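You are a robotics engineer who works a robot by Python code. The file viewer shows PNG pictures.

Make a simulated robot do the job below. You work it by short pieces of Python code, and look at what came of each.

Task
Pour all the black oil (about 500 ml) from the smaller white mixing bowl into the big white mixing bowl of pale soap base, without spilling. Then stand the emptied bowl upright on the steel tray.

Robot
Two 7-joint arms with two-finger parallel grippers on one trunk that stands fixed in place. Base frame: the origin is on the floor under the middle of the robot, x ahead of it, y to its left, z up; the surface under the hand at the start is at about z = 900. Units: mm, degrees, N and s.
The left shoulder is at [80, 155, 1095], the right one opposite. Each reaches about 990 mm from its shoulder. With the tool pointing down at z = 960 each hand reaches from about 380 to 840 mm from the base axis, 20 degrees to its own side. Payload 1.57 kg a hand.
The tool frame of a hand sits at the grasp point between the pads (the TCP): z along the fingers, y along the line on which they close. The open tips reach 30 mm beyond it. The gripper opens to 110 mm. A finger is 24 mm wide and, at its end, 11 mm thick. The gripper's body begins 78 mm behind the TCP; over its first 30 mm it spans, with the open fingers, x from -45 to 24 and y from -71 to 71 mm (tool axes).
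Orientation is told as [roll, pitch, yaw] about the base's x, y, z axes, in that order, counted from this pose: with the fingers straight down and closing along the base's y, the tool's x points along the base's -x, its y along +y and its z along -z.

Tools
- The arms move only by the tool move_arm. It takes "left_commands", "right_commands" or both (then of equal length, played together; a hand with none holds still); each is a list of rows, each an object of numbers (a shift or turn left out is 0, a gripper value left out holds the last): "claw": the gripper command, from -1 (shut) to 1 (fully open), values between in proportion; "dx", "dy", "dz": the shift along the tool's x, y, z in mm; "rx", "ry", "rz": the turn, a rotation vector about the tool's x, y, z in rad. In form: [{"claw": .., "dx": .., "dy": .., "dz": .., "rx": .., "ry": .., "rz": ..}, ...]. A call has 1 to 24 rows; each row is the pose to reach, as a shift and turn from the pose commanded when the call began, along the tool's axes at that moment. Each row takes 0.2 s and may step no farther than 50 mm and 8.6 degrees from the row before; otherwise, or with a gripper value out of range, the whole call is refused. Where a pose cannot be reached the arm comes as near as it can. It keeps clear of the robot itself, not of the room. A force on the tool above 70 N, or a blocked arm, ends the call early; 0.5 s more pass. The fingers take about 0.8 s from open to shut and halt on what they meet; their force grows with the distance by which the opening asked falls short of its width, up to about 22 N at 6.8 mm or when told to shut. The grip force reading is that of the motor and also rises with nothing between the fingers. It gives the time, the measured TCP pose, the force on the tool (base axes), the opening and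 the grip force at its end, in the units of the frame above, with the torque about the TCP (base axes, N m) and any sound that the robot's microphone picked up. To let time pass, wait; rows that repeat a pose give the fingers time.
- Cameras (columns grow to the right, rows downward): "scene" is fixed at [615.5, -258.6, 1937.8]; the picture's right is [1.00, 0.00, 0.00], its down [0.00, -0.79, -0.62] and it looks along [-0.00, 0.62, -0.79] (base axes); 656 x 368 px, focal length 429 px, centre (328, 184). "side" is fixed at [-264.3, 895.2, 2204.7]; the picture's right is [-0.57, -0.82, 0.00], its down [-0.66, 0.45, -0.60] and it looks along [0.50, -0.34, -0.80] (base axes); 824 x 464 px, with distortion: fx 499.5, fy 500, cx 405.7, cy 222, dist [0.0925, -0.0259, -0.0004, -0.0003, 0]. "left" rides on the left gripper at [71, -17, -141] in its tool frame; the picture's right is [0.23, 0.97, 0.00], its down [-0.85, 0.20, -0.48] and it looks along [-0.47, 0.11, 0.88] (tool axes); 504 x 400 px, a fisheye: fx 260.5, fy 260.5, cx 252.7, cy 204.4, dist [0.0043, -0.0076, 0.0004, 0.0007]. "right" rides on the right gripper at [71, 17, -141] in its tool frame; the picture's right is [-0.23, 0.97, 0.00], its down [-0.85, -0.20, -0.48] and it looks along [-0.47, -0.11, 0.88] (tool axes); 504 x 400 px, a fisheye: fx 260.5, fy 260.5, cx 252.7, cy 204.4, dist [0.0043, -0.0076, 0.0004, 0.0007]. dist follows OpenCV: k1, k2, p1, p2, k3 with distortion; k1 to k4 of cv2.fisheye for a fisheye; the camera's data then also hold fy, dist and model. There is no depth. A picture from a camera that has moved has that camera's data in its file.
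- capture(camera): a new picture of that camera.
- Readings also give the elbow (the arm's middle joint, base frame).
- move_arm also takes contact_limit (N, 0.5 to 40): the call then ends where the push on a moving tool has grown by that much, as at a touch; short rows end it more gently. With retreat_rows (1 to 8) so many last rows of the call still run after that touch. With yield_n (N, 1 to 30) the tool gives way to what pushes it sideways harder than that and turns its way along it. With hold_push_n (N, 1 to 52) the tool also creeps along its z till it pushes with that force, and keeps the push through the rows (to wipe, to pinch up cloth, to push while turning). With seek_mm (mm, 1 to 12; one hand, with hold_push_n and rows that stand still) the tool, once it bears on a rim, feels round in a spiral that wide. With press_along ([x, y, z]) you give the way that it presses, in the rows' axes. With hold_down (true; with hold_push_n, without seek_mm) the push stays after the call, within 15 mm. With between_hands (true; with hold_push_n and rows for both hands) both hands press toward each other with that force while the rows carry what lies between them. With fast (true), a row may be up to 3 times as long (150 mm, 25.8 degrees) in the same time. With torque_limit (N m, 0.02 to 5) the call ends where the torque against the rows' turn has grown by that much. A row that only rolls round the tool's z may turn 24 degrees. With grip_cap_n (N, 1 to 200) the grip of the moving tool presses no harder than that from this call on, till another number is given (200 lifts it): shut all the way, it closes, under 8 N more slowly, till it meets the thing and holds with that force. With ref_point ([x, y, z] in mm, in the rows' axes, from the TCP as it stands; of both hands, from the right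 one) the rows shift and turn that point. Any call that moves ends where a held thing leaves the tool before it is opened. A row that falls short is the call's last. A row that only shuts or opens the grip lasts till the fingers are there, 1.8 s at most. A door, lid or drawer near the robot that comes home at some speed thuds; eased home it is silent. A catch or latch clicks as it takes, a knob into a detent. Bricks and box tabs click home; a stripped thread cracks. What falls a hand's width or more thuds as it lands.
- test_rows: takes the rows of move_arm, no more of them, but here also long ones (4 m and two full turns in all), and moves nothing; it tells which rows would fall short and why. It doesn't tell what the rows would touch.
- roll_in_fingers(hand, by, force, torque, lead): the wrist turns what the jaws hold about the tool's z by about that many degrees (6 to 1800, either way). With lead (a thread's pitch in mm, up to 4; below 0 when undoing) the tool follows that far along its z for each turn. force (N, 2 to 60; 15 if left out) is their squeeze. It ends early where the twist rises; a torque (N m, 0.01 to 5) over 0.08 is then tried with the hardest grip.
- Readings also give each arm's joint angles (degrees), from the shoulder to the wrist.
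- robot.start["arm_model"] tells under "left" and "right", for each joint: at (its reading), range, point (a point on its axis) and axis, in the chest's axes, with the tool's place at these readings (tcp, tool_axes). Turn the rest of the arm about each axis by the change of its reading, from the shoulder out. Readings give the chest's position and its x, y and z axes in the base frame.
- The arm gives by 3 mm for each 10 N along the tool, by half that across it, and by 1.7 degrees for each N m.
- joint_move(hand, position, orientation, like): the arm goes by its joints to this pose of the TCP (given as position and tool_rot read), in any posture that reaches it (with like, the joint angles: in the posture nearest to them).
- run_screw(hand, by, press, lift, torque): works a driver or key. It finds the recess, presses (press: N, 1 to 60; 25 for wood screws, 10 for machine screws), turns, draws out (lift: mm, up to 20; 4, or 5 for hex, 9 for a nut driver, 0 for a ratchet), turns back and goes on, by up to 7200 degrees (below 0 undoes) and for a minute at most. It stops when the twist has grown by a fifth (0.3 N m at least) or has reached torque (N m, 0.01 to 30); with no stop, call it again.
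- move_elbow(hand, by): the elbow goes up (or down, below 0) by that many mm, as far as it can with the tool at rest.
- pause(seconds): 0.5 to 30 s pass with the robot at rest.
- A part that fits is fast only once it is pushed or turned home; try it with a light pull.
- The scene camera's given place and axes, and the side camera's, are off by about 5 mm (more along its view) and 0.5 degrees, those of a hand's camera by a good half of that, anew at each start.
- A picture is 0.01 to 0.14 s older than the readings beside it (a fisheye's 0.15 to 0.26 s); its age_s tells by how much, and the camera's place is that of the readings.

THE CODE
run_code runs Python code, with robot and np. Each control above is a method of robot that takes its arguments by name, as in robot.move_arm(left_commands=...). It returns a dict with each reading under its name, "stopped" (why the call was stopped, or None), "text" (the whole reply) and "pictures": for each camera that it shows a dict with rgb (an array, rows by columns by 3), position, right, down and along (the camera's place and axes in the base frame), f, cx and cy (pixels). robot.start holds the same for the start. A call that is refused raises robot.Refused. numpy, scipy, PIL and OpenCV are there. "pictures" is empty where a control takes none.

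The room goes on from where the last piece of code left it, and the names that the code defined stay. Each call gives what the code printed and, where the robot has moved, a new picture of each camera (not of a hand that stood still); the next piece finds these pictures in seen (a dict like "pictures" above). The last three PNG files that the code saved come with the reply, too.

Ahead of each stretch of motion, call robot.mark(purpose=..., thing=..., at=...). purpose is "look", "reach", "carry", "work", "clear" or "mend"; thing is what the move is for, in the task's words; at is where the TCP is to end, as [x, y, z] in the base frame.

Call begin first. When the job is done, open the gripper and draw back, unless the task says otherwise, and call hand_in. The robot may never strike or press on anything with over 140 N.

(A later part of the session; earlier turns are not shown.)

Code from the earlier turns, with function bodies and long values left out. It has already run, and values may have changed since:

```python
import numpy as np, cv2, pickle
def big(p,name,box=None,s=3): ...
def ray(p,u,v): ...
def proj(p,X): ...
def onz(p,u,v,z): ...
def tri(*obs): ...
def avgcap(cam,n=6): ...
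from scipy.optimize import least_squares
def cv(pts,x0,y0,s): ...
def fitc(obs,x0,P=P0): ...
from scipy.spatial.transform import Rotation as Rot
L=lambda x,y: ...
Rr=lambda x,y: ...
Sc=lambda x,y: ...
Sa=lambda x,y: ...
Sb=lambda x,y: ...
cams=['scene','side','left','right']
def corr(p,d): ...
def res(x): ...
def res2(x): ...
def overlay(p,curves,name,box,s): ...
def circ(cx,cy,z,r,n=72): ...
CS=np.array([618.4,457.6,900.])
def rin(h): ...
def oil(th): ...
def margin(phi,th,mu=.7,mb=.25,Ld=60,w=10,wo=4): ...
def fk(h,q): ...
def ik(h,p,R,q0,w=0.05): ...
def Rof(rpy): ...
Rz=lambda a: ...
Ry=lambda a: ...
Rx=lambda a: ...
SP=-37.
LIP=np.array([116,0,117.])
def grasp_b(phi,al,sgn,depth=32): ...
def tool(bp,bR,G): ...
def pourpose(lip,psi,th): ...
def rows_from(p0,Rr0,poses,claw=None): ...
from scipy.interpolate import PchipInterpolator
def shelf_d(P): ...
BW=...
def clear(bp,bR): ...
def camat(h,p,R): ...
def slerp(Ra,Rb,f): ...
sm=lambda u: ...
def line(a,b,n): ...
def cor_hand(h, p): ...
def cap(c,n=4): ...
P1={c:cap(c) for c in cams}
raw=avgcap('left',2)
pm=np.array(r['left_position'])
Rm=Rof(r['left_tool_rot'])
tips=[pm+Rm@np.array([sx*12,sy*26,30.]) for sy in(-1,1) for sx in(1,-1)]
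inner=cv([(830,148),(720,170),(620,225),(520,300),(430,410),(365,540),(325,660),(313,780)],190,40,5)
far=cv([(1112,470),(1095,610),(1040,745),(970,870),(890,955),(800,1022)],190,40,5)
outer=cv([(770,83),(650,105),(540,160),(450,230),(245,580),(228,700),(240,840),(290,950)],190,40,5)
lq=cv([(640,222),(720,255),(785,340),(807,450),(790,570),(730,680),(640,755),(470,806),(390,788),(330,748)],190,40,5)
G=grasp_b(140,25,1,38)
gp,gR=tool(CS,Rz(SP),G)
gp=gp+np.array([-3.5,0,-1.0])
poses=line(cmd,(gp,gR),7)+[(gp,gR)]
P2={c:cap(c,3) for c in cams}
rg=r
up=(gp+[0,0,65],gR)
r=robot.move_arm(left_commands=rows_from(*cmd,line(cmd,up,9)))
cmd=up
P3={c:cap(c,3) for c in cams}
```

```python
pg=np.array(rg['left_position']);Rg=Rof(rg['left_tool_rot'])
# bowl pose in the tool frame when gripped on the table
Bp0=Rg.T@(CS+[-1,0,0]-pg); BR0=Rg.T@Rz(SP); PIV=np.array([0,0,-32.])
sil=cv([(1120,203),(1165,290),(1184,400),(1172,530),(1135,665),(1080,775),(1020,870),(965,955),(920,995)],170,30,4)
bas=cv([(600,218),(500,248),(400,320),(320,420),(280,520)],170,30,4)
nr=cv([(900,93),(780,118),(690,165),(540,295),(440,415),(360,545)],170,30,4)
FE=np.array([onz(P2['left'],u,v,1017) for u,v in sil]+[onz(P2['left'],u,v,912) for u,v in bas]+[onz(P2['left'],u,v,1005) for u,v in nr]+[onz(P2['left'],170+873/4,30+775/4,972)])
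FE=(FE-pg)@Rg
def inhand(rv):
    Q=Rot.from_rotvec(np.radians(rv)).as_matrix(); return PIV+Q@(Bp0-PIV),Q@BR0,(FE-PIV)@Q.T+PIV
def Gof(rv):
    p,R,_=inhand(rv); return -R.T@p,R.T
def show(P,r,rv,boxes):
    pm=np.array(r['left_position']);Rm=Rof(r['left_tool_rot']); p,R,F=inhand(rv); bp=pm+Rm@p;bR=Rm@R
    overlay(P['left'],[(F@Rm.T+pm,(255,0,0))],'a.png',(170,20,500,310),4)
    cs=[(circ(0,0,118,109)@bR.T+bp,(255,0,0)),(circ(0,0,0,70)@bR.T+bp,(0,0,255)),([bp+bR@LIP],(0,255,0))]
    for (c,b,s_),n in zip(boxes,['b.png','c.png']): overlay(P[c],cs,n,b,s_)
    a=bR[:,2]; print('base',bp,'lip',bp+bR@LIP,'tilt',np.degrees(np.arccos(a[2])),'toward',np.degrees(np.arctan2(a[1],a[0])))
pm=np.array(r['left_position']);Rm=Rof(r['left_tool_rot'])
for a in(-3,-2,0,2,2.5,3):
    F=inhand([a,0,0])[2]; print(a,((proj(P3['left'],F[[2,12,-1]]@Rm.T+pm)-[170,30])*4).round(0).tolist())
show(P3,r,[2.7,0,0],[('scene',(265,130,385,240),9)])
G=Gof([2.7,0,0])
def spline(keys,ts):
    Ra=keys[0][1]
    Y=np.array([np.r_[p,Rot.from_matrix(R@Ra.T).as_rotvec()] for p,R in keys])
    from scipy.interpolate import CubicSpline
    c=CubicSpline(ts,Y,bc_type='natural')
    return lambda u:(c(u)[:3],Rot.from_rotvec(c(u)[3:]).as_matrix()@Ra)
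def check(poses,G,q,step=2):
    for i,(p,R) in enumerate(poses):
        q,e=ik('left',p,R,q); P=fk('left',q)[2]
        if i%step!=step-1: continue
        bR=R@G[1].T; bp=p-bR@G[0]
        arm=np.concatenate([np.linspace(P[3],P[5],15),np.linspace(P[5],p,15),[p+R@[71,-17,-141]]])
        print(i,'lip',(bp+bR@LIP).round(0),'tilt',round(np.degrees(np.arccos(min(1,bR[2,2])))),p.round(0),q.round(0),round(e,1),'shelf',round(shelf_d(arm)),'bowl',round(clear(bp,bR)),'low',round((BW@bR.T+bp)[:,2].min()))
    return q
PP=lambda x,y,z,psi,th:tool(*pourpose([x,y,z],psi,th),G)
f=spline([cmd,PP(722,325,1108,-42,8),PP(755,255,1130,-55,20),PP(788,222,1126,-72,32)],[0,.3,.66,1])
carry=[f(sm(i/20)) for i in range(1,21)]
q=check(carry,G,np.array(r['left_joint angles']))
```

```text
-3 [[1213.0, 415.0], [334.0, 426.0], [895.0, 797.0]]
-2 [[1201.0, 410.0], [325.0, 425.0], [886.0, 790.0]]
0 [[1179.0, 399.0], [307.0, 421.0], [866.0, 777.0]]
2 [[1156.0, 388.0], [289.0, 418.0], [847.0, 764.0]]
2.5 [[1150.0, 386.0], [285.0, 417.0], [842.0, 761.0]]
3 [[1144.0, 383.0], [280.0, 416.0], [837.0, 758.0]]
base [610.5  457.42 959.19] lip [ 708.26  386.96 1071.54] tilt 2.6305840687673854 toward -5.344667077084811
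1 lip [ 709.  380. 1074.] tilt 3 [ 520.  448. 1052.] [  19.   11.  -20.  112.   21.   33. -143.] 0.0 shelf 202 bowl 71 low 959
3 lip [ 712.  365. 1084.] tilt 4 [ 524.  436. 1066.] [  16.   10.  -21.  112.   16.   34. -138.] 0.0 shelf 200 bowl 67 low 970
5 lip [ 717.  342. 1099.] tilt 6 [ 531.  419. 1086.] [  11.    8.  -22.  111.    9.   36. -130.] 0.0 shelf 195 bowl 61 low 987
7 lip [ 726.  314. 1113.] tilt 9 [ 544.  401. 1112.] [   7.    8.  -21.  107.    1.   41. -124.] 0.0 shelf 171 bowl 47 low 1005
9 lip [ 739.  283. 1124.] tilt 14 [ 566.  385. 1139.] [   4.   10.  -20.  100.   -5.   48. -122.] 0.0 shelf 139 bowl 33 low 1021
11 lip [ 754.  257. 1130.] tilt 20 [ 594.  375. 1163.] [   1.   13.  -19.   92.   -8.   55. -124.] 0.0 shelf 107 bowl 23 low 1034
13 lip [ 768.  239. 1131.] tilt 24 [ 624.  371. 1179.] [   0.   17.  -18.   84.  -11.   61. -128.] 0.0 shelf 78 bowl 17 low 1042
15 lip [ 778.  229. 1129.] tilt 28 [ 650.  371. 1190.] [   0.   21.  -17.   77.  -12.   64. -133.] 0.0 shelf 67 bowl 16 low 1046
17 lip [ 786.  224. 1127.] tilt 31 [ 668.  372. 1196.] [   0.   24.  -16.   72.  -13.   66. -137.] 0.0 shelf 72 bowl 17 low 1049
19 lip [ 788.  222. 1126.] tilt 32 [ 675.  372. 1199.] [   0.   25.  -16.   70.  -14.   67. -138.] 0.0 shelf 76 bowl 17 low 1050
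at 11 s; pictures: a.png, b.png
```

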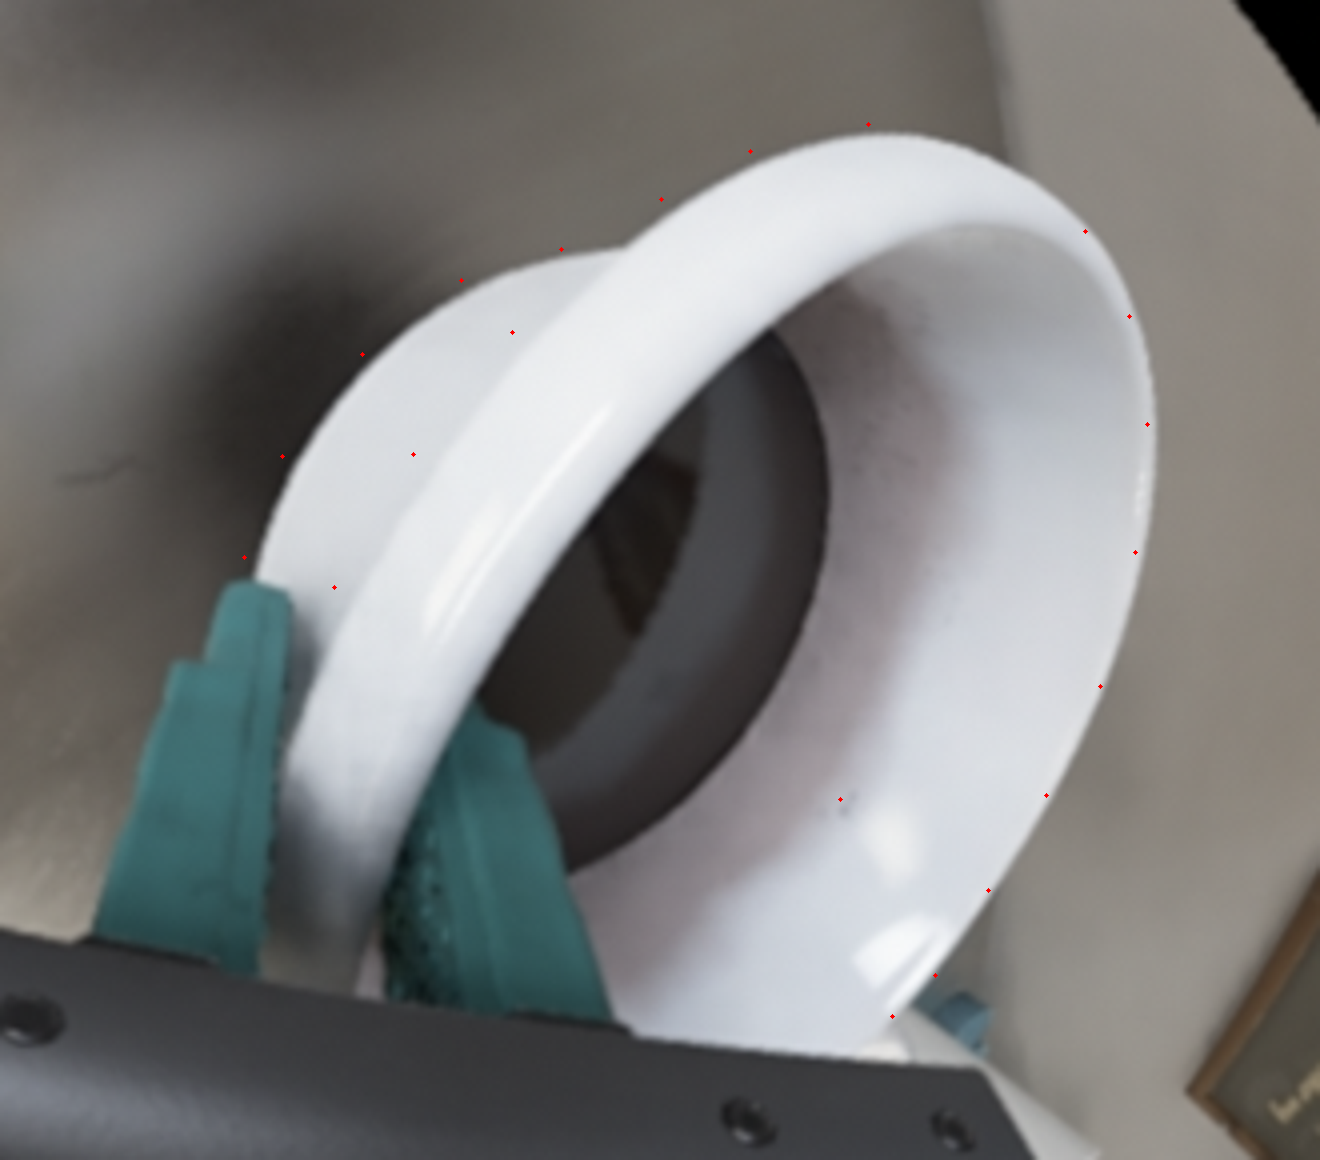

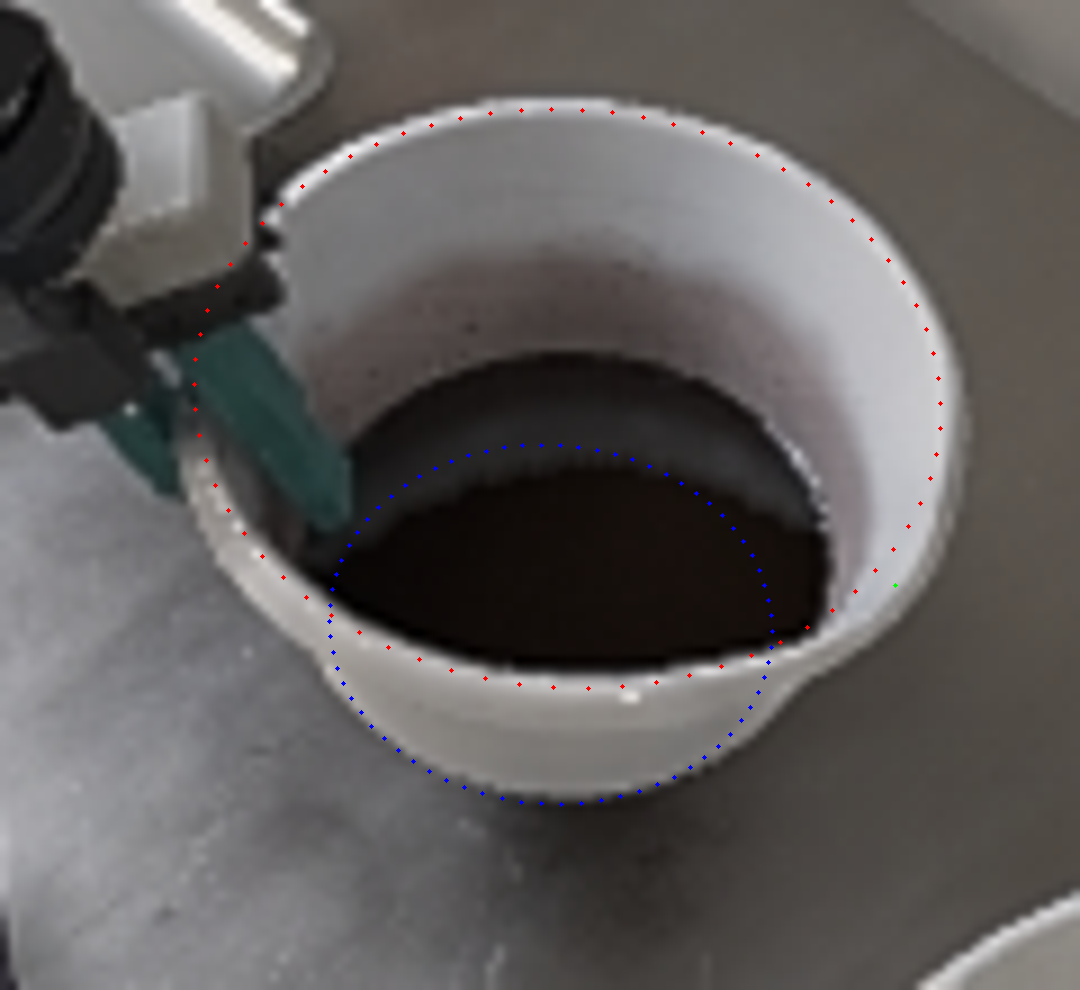

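```python
G=Gof([2.4,0,0])
f=spline([cmd,PP(724,325,1110,-40,7),PP(753,260,1134,-46,18),PP(782,214,1132,-55,32)],[0,.3,.65,1])
carry=[f(sm(i/20)) for i in range(1,21)]
q=check(carry,G,np.array(r['left_joint angles']))
PK=np.array([[782,214,1132,-55,32],[783,216,1114,-59,40],[786,217,1087,-67,55],[790,216,1067,-74,70],[793,214,1058,-80,90],[794,212,1056,-82,105]])
pk=PchipInterpolator(PK[:,4],PK)
pour=[PP(*pk(t)) for t in np.arange(35,106,5)]
check(pour,G,q,1)
print(robot.test_rows(left_commands=rows_from(*cmd,carry[3::4]+pour))['text'])
```

```text
1 lip [ 709.  380. 1075.] tilt 3 [ 521.  448. 1052.] [  19.   11.  -20.  112.   21.   33. -143.] 0.0 shelf 202 bowl 71 low 960
3 lip [ 713.  365. 1086.] tilt 3 [ 525.  434. 1065.] [  16.   10.  -21.  112.   16.   33. -137.] 0.0 shelf 202 bowl 67 low 971
5 lip [ 719.  342. 1100.] tilt 5 [ 531.  415. 1085.] [  11.    8.  -22.  111.    8.   35. -129.] 0.0 shelf 199 bowl 59 low 988
7 lip [ 728.  315. 1115.] tilt 8 [ 542.  393. 1110.] [   6.    7.  -21.  109.   -0.   40. -120.] 0.0 shelf 181 bowl 45 low 1006
9 lip [ 740.  286. 1127.] tilt 13 [ 558.  372. 1137.] [   1.    8.  -20.  103.   -7.   47. -113.] 0.0 shelf 159 bowl 33 low 1023
11 lip [ 753.  260. 1134.] tilt 18 [ 577.  354. 1161.] [  -2.   10.  -19.   97.  -12.   55. -110.] 0.0 shelf 139 bowl 24 low 1036
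13 lip [ 765.  240. 1135.] tilt 23 [ 596.  341. 1180.] [  -5.   13.  -18.   90.  -16.   61. -110.] 0.0 shelf 123 bowl 20 low 1045
15 lip [ 774.  226. 1134.] tilt 28 [ 613.  332. 1193.] [  -7.   17.  -18.   84.  -19.   66. -111.] 0.0 shelf 119 bowl 20 low 1050
17 lip [ 780.  217. 1133.] tilt 31 [ 625.  326. 1202.] [  -8.   19.  -17.   80.  -20.   70. -112.] 0.0 shelf 122 bowl 21 low 1054
19 lip [ 782.  214. 1132.] tilt 32 [ 630.  324. 1205.] [  -8.   20.  -17.   78.  -21.   71. -113.] 0.0 shelf 124 bowl 22 low 1056
0 lip [ 782.  215. 1125.] tilt 35 [ 635.  326. 1207.] [  -9.   22.  -17.   76.  -23.   73. -114.] 0.0 shelf 127 bowl 22 low 1054
1 lip [ 783.  216. 1114.] tilt 40 [ 645.  327. 1211.] [ -10.   24.  -18.   73.  -26.   75. -116.] 0.0 shelf 137 bowl 22 low 1052
2 lip [ 784.  217. 1104.] tilt 45 [ 655.  325. 1215.] [ -11.   27.  -18.   70.  -30.   77. -118.] 0.0 shelf 151 bowl 23 low 1052
3 lip [ 785.  217. 1095.] tilt 50 [ 666.  322. 1219.] [ -13.   29.  -19.   68.  -33.   79. -120.] 0.0 shelf 170 bowl 26 low 1053
4 lip [ 786.  217. 1087.] tilt 55 [ 677.  317. 1223.] [ -14.   31.  -19.   66.  -37.   80. -122.] 0.0 shelf 191 bowl 28 low 1055
5 lip [ 787.  217. 1079.] tilt 60 [ 687.  310. 1227.] [ -16.   33.  -20.   64.  -40.   81. -123.] 0.0 shelf 214 bowl 29 low 1058
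6 lip [ 789.  216. 1072.] tilt 65 [ 697.  301. 1230.] [ -18.   35.  -20.   63.  -44.   82. -124.] 0.0 shelf 225 bowl 31 low 1062
7 lip [ 790.  216. 1067.] tilt 70 [ 705.  291. 1234.] [ -20.   37.  -21.   63.  -48.   82. -125.] 0.0 shelf 233 bowl 34 low 1059
8 lip [ 791.  216. 1064.] tilt 75 [ 712.  278. 1238.] [ -23.   39.  -22.   62.  -51.   83. -125.] 0.0 shelf 242 bowl 40 low 1057
9 lip [ 792.  215. 1061.] tilt 80 [ 718.  265. 1242.] [ -25.   41.  -23.   62.  -55.   84. -125.] 0.0 shelf 253 bowl 45 low 1056
10 lip [ 792.  215. 1059.] tilt 85 [ 723.  251. 1245.] [ -27.   43.  -24.   62.  -58.   84. -125.] 0.0 shelf 264 bowl 51 low 1055
11 lip [ 793.  214. 1058.] tilt 90 [ 727.  235. 1247.] [ -29.   45.  -26.   62.  -61.   86. -125.] 0.0 shelf 278 bowl 54 low 1055
12 lip [ 793.  213. 1057.] tilt 95 [ 730.  219. 1248.] [ -31.   47.  -27.   62.  -64.   87. -125.] 0.0 shelf 292 bowl 55 low 1055
13 lip [ 794.  213. 1056.] tilt 100 [ 733.  203. 1248.] [ -33.   49.  -28.   62.  -67.   88. -124.] 0.0 shelf 307 bowl 56 low 1056
14 lip [ 794.  212. 1056.] tilt 105 [ 736.  186. 1247.] [ -35.   51.  -29.   62.  -69.   89. -124.] 0.0 shelf 323 bowl 57 low 1056
every row is in reach
at 11 s; pictures: scene, side
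```

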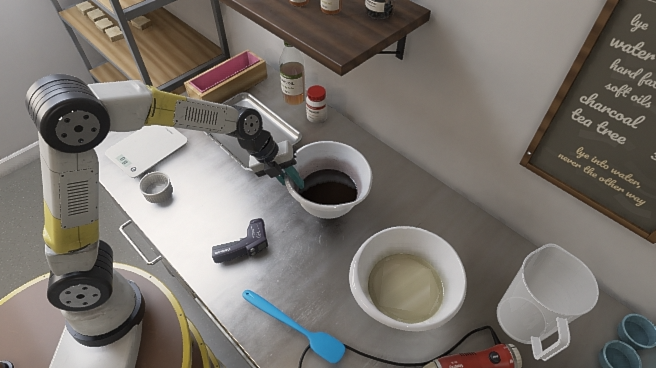

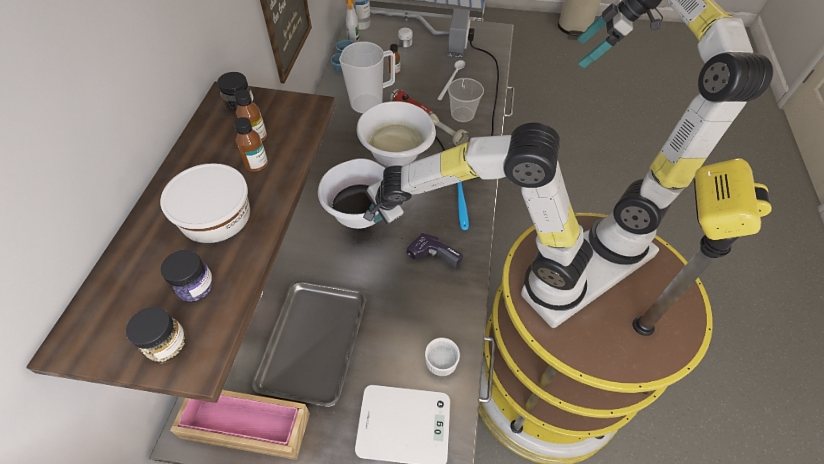

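```python
carry=[f(sm(i/22)) for i in range(1,23)]
robot.mark(purpose='carry',thing='smaller white mixing bowl',at=[float(v) for v in carry[-1][0]])
r=robot.move_arm(left_commands=rows_from(*cmd,carry))
cmd=carry[-1]
def brief(r): print(r['stopped'],*[l for l in r['text'].split('\n') if not l.startswith(('right','chest'))],sep='\n')
brief(r); print(cmd[0])
P4={c:cap(c,2) for c in cams}
show(P4,r,[2.4,0,0],[('scene',(300,160,490,340),6),('right',(255,140,445,270),7)])
```

```text
None
time: 15.5
left_position: [630.8, 323.6, 1206.0]
left_tool_rot: [1.9, 20.2, -108.8]
left_force: [0.1, -0.9, -7.4]
left_moment: [0.1, 0.61, -0.04]
left_gripper_width: 17.0
left_grasp_force: 22.3
left_joint angles: [-10.5, 19.6, -20.3, 78.7, -20.3, 70.8, -113.0]
left_elbow: [247.2, 195.2, 1451.8]
left joints allow a turn about the tool's z of: [60.0, -340.0]
[ 629.82  324.38 1204.7 ]
base [ 691.04  345.27 1095.71] lip [ 783.44  214.06 1133.01] tilt 32.16017101082376 toward -55.109702285358026
at 16 s; pictures: scene, left, side, a.png, b.png, c.png
```

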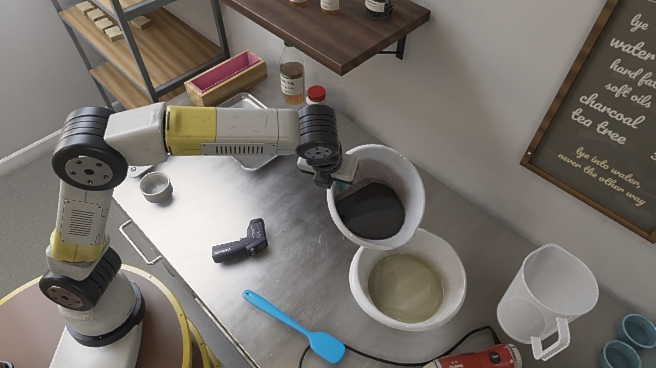

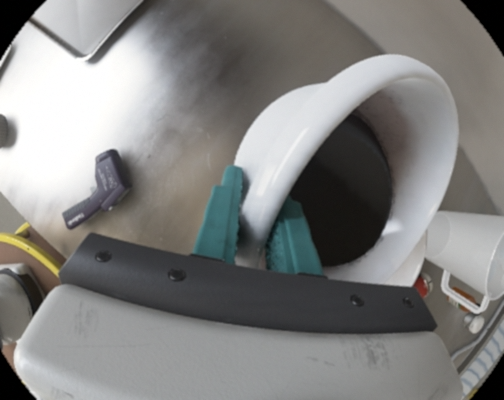

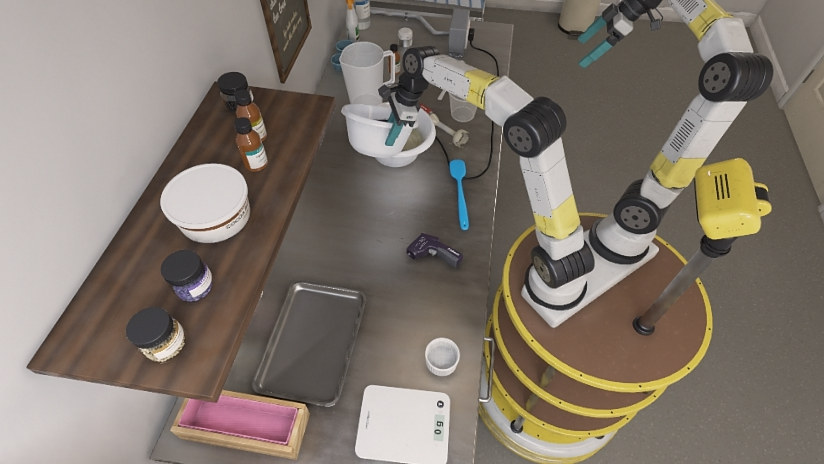

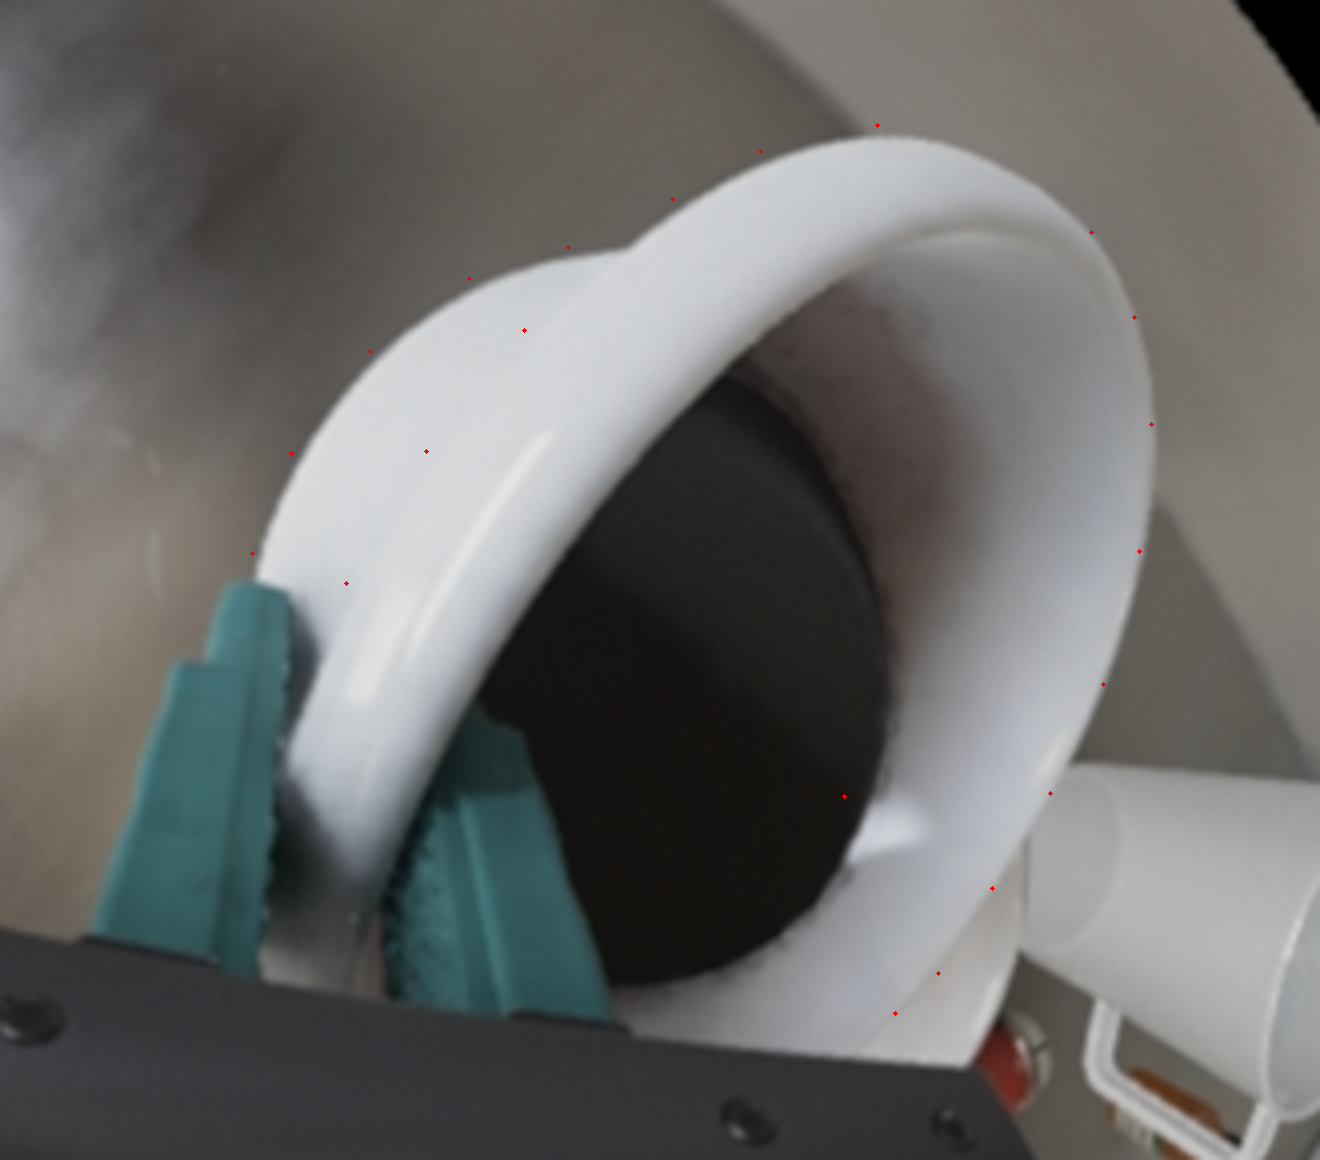

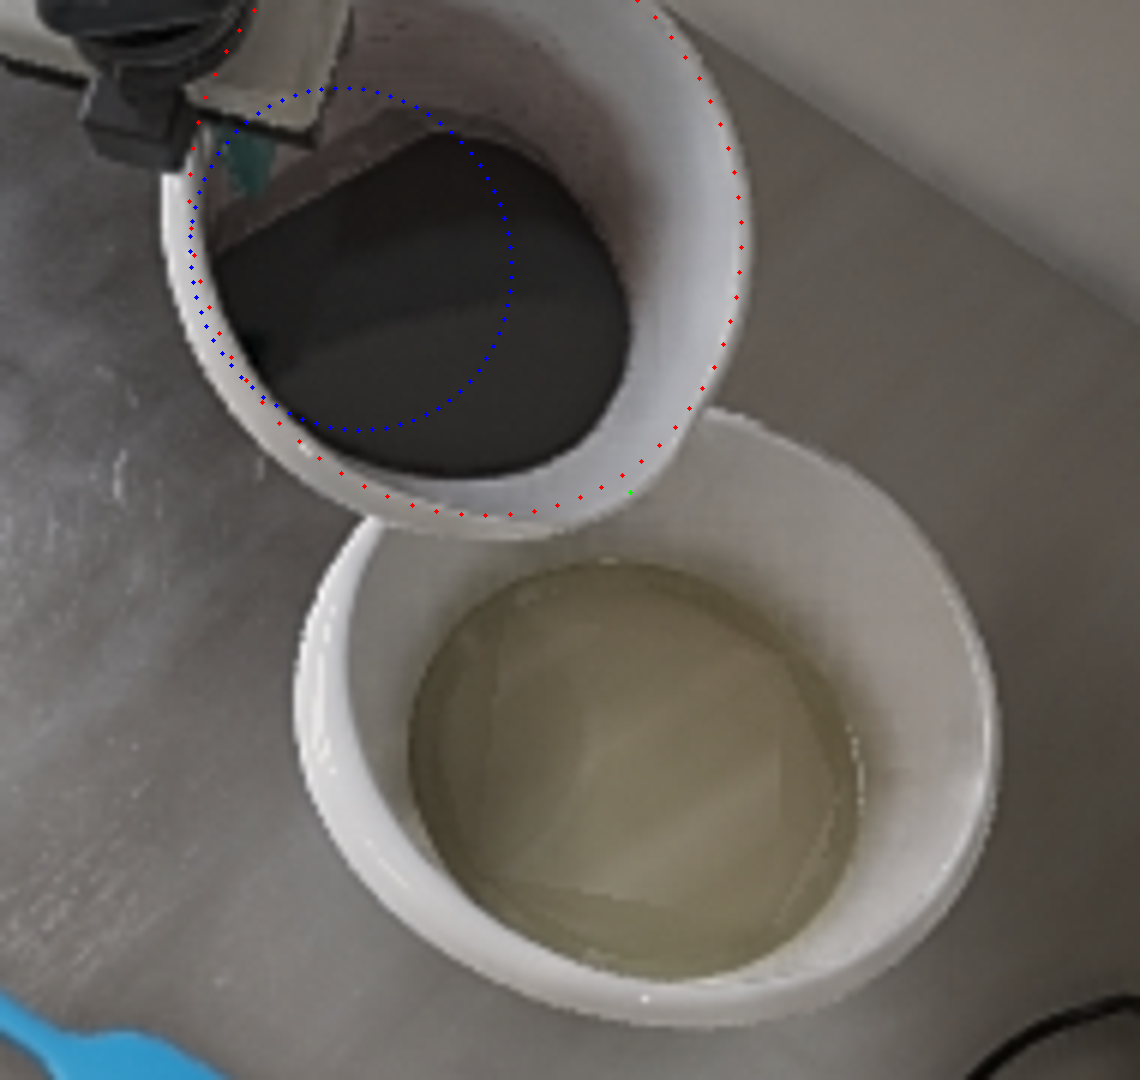

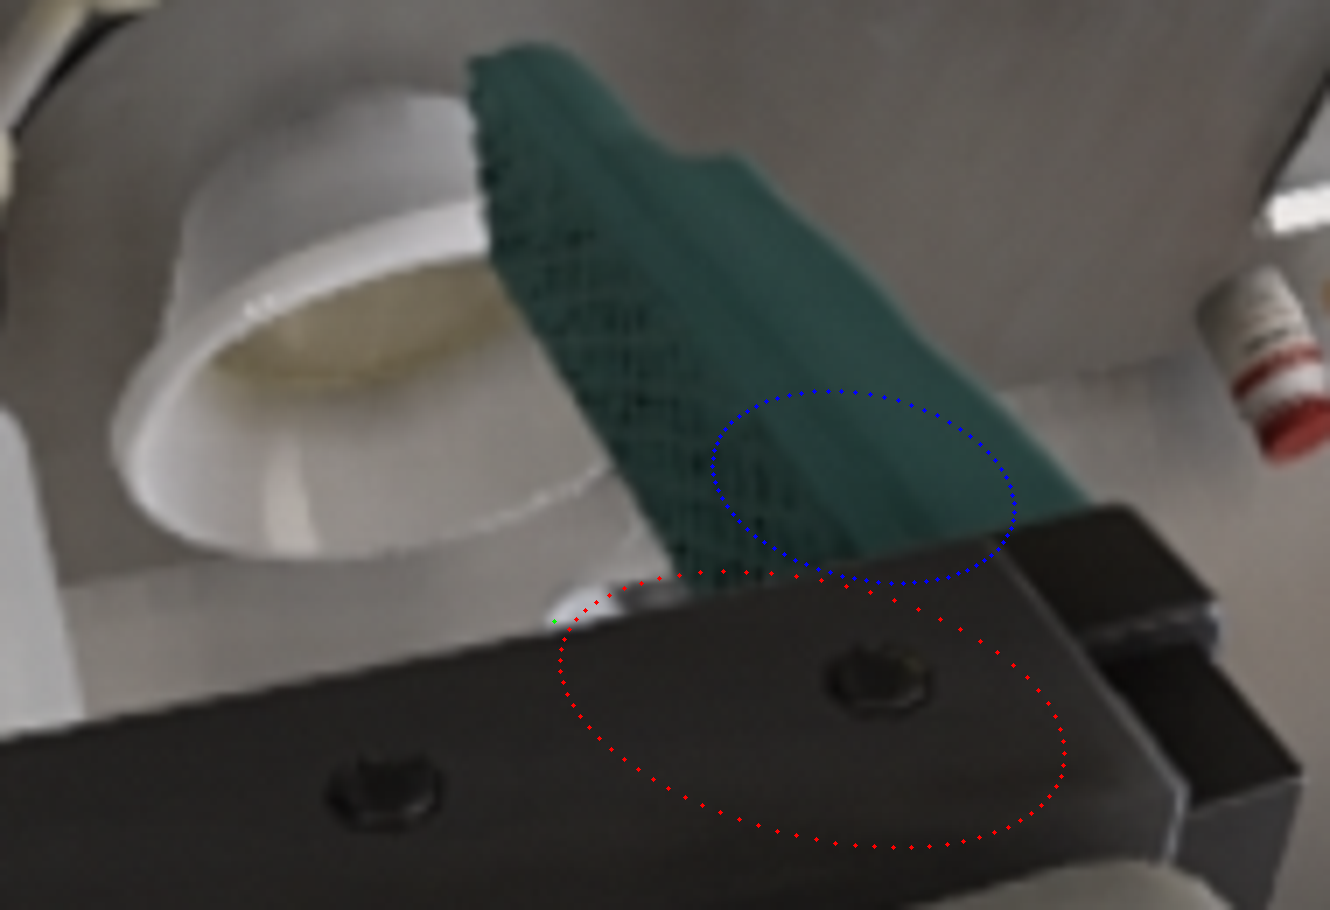

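```python
robot.mark(purpose='work',thing='black oil from the smaller white mixing bowl',at=[float(v) for v in PP(*pk(105))[0]])
log=[]
for ths in (np.linspace(32,52,25)[1:], 52+np.cumsum(np.linspace(0.9,1.85,24))):
    poses=[PP(*pk(t)) for t in ths]
    r=robot.move_arm(left_commands=rows_from(*cmd,poses)); cmd=poses[-1]; log.append(r)
    if r['stopped'] or not 12<r['left_gripper_width']<22: break
for a in log: brief(a)
print(ths[-1])
P5={c:cap(c,1) for c in ['scene','left']}
show(P5,r,[2.4,0,0],[('scene',(300,130,490,340),5)])
big(log[0]['pictures']['scene'],'c.png',(300,130,490,340),5)
```

```text
None
time: 21.7
left_position: [670.1, 320.4, 1222.4]
left_tool_rot: [-17.0, 30.9, -127.5]
left_force: [0.5, 0.8, -5.5]
left_moment: [0.1, 0.4, -0.01]
left_gripper_width: 17.0
left_grasp_force: 22.5
left_joint angles: [-15.0, 29.5, -21.0, 67.6, -33.9, 79.1, -120.9]
left_elbow: [299.9, 161.6, 1421.0]
left joints allow a turn about the tool's z of: [50.0, -340.0]
None
time: 27.2
left_position: [724.1, 249.0, 1246.4]
left_tool_rot: [-56.1, 40.6, -164.3]
left_force: [0.4, 0.5, -3.3]
left_moment: [0.03, 0.12, -0.01]
left_gripper_width: 16.3
left_grasp_force: 22.2
left_joint angles: [-28.2, 42.2, -26.0, 62.9, -57.3, 84.1, -124.8]
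left_elbow: [343.1, 75.7, 1378.8]
left joints allow a turn about the tool's z of: [50.0, -350.0]
85.0
base [ 769.44  337.53 1166.58] lip [ 794.69  213.63 1060.95] tilt 85.12418657766625 toward -78.75805836393768
Traceback (most recent call last):
  File "code20", line 12, in <module>
    big(log[0]['pictures']['scene'],'c.png',(300,130,490,340),5)
        ~~~~~~~~~~~~~~~~~~^^^^^^^^^
KeyError: 'scene'
at 29 s; pictures: scene, left, side, a.png, b.png
```

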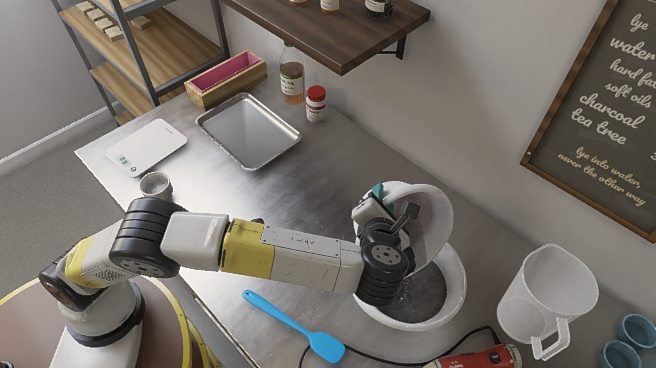

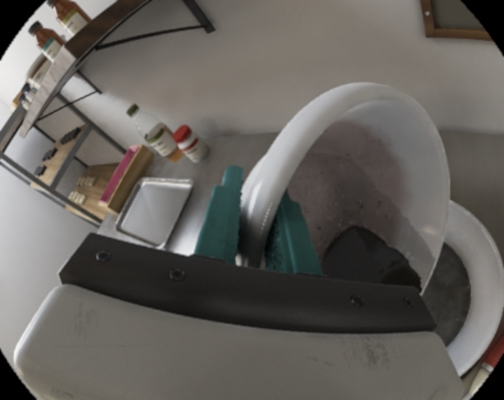

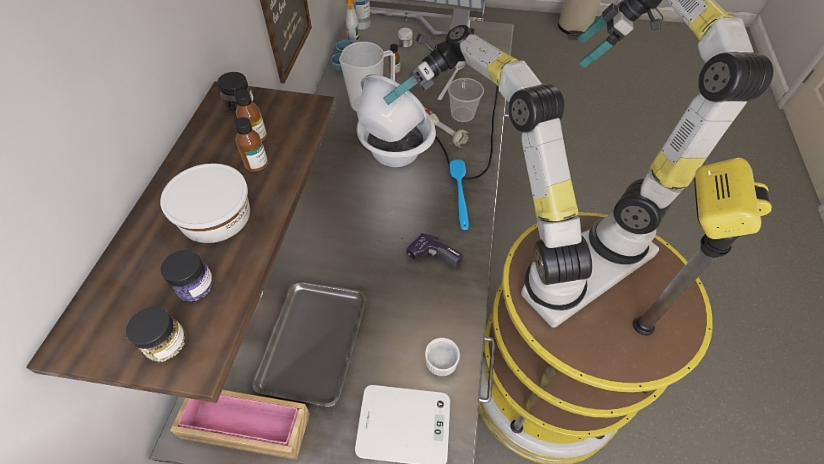

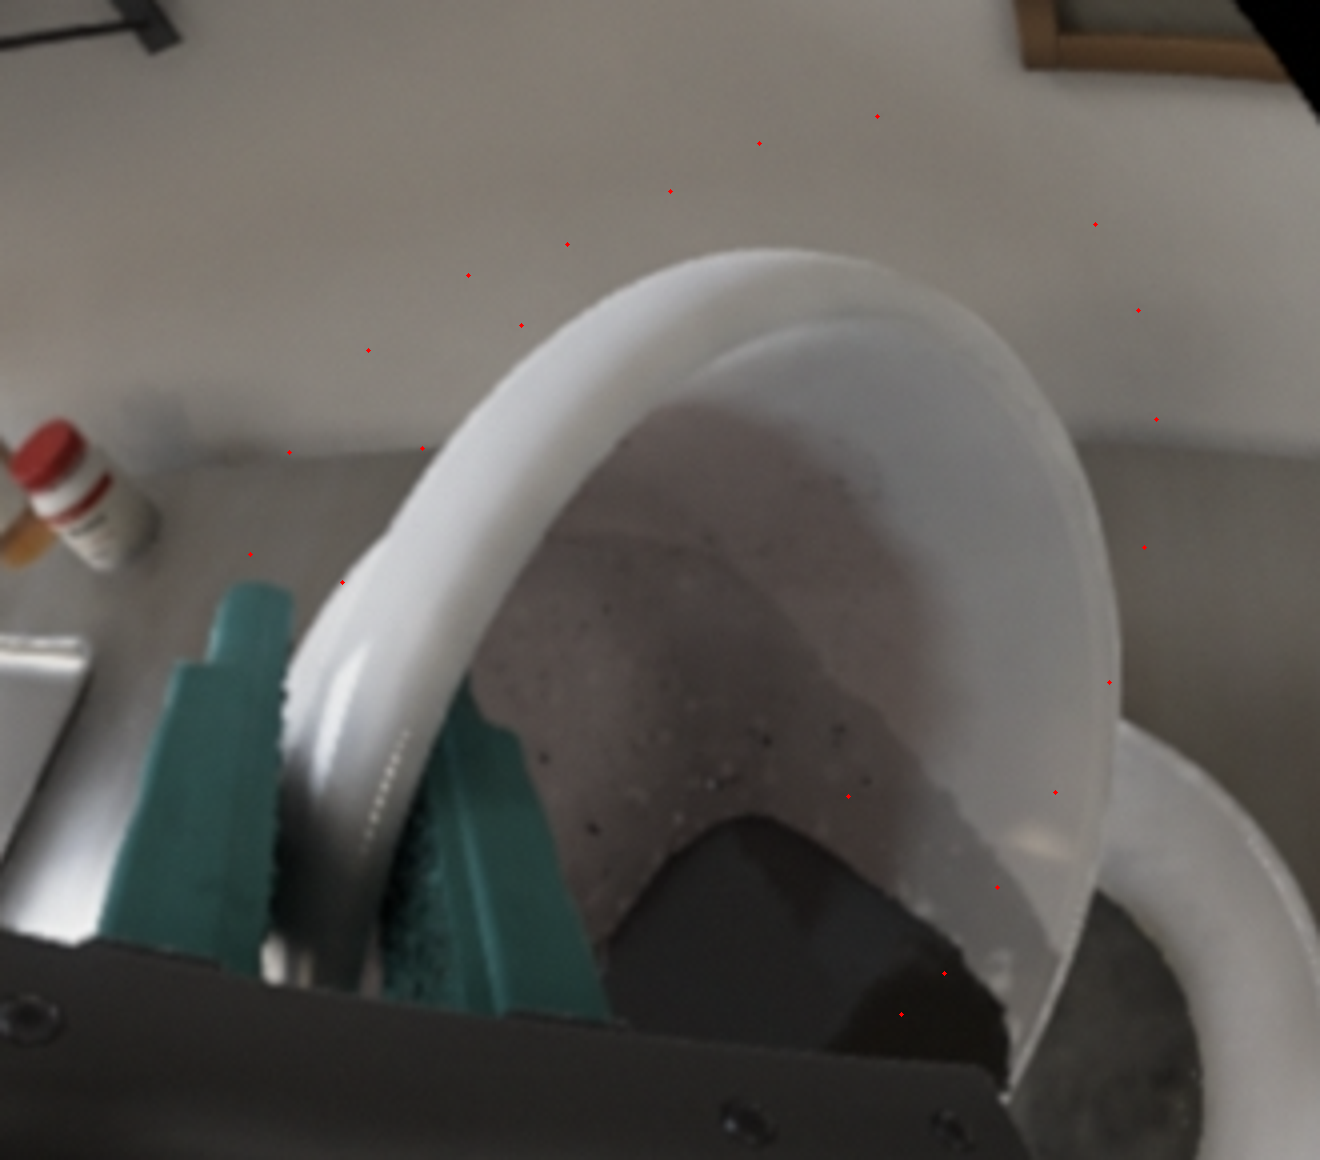

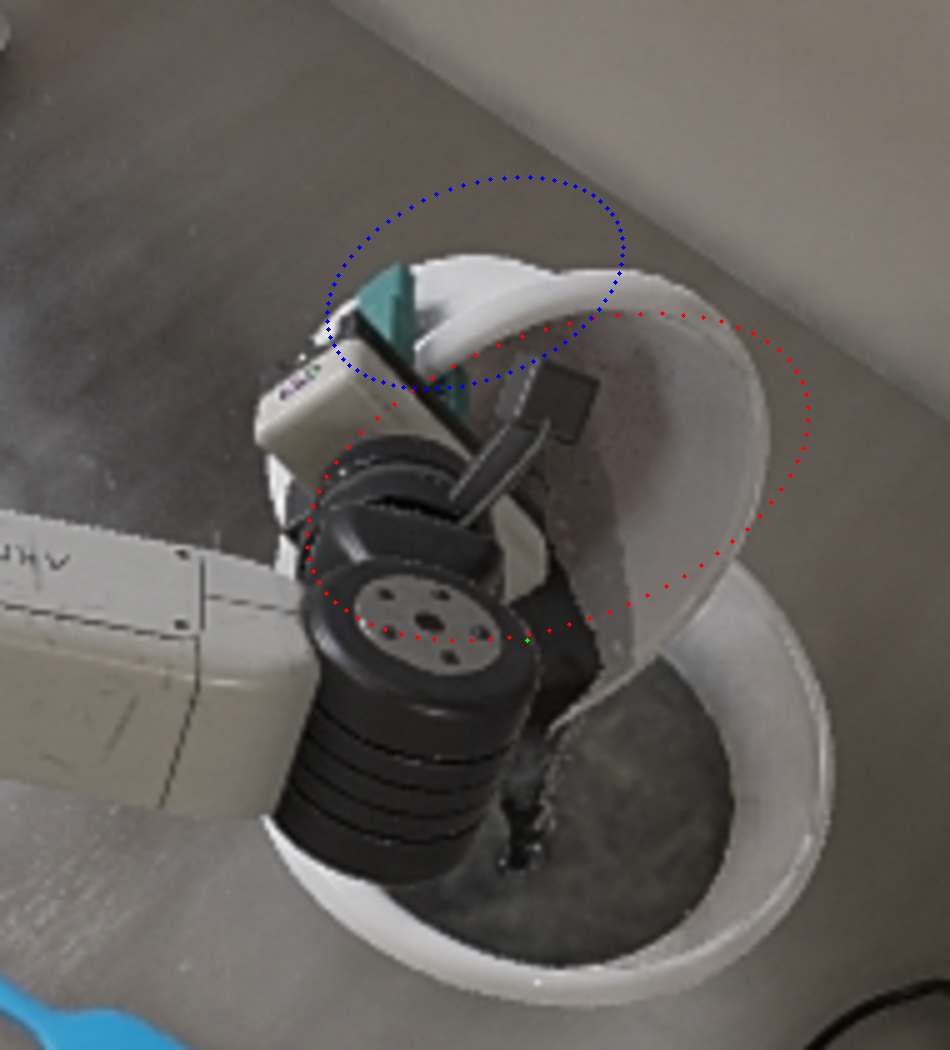

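```python
P6={c:cap(c,2) for c in cams}
big(P6['left'],'a.png',(170,30,490,300),4)
big(P6['side'],'b.png',(340,50,460,180),8)
big(P6['right'],'c.png',(255,140,445,270),7)
```

```text
at 37 s; pictures: a.png, b.png, c.png
```

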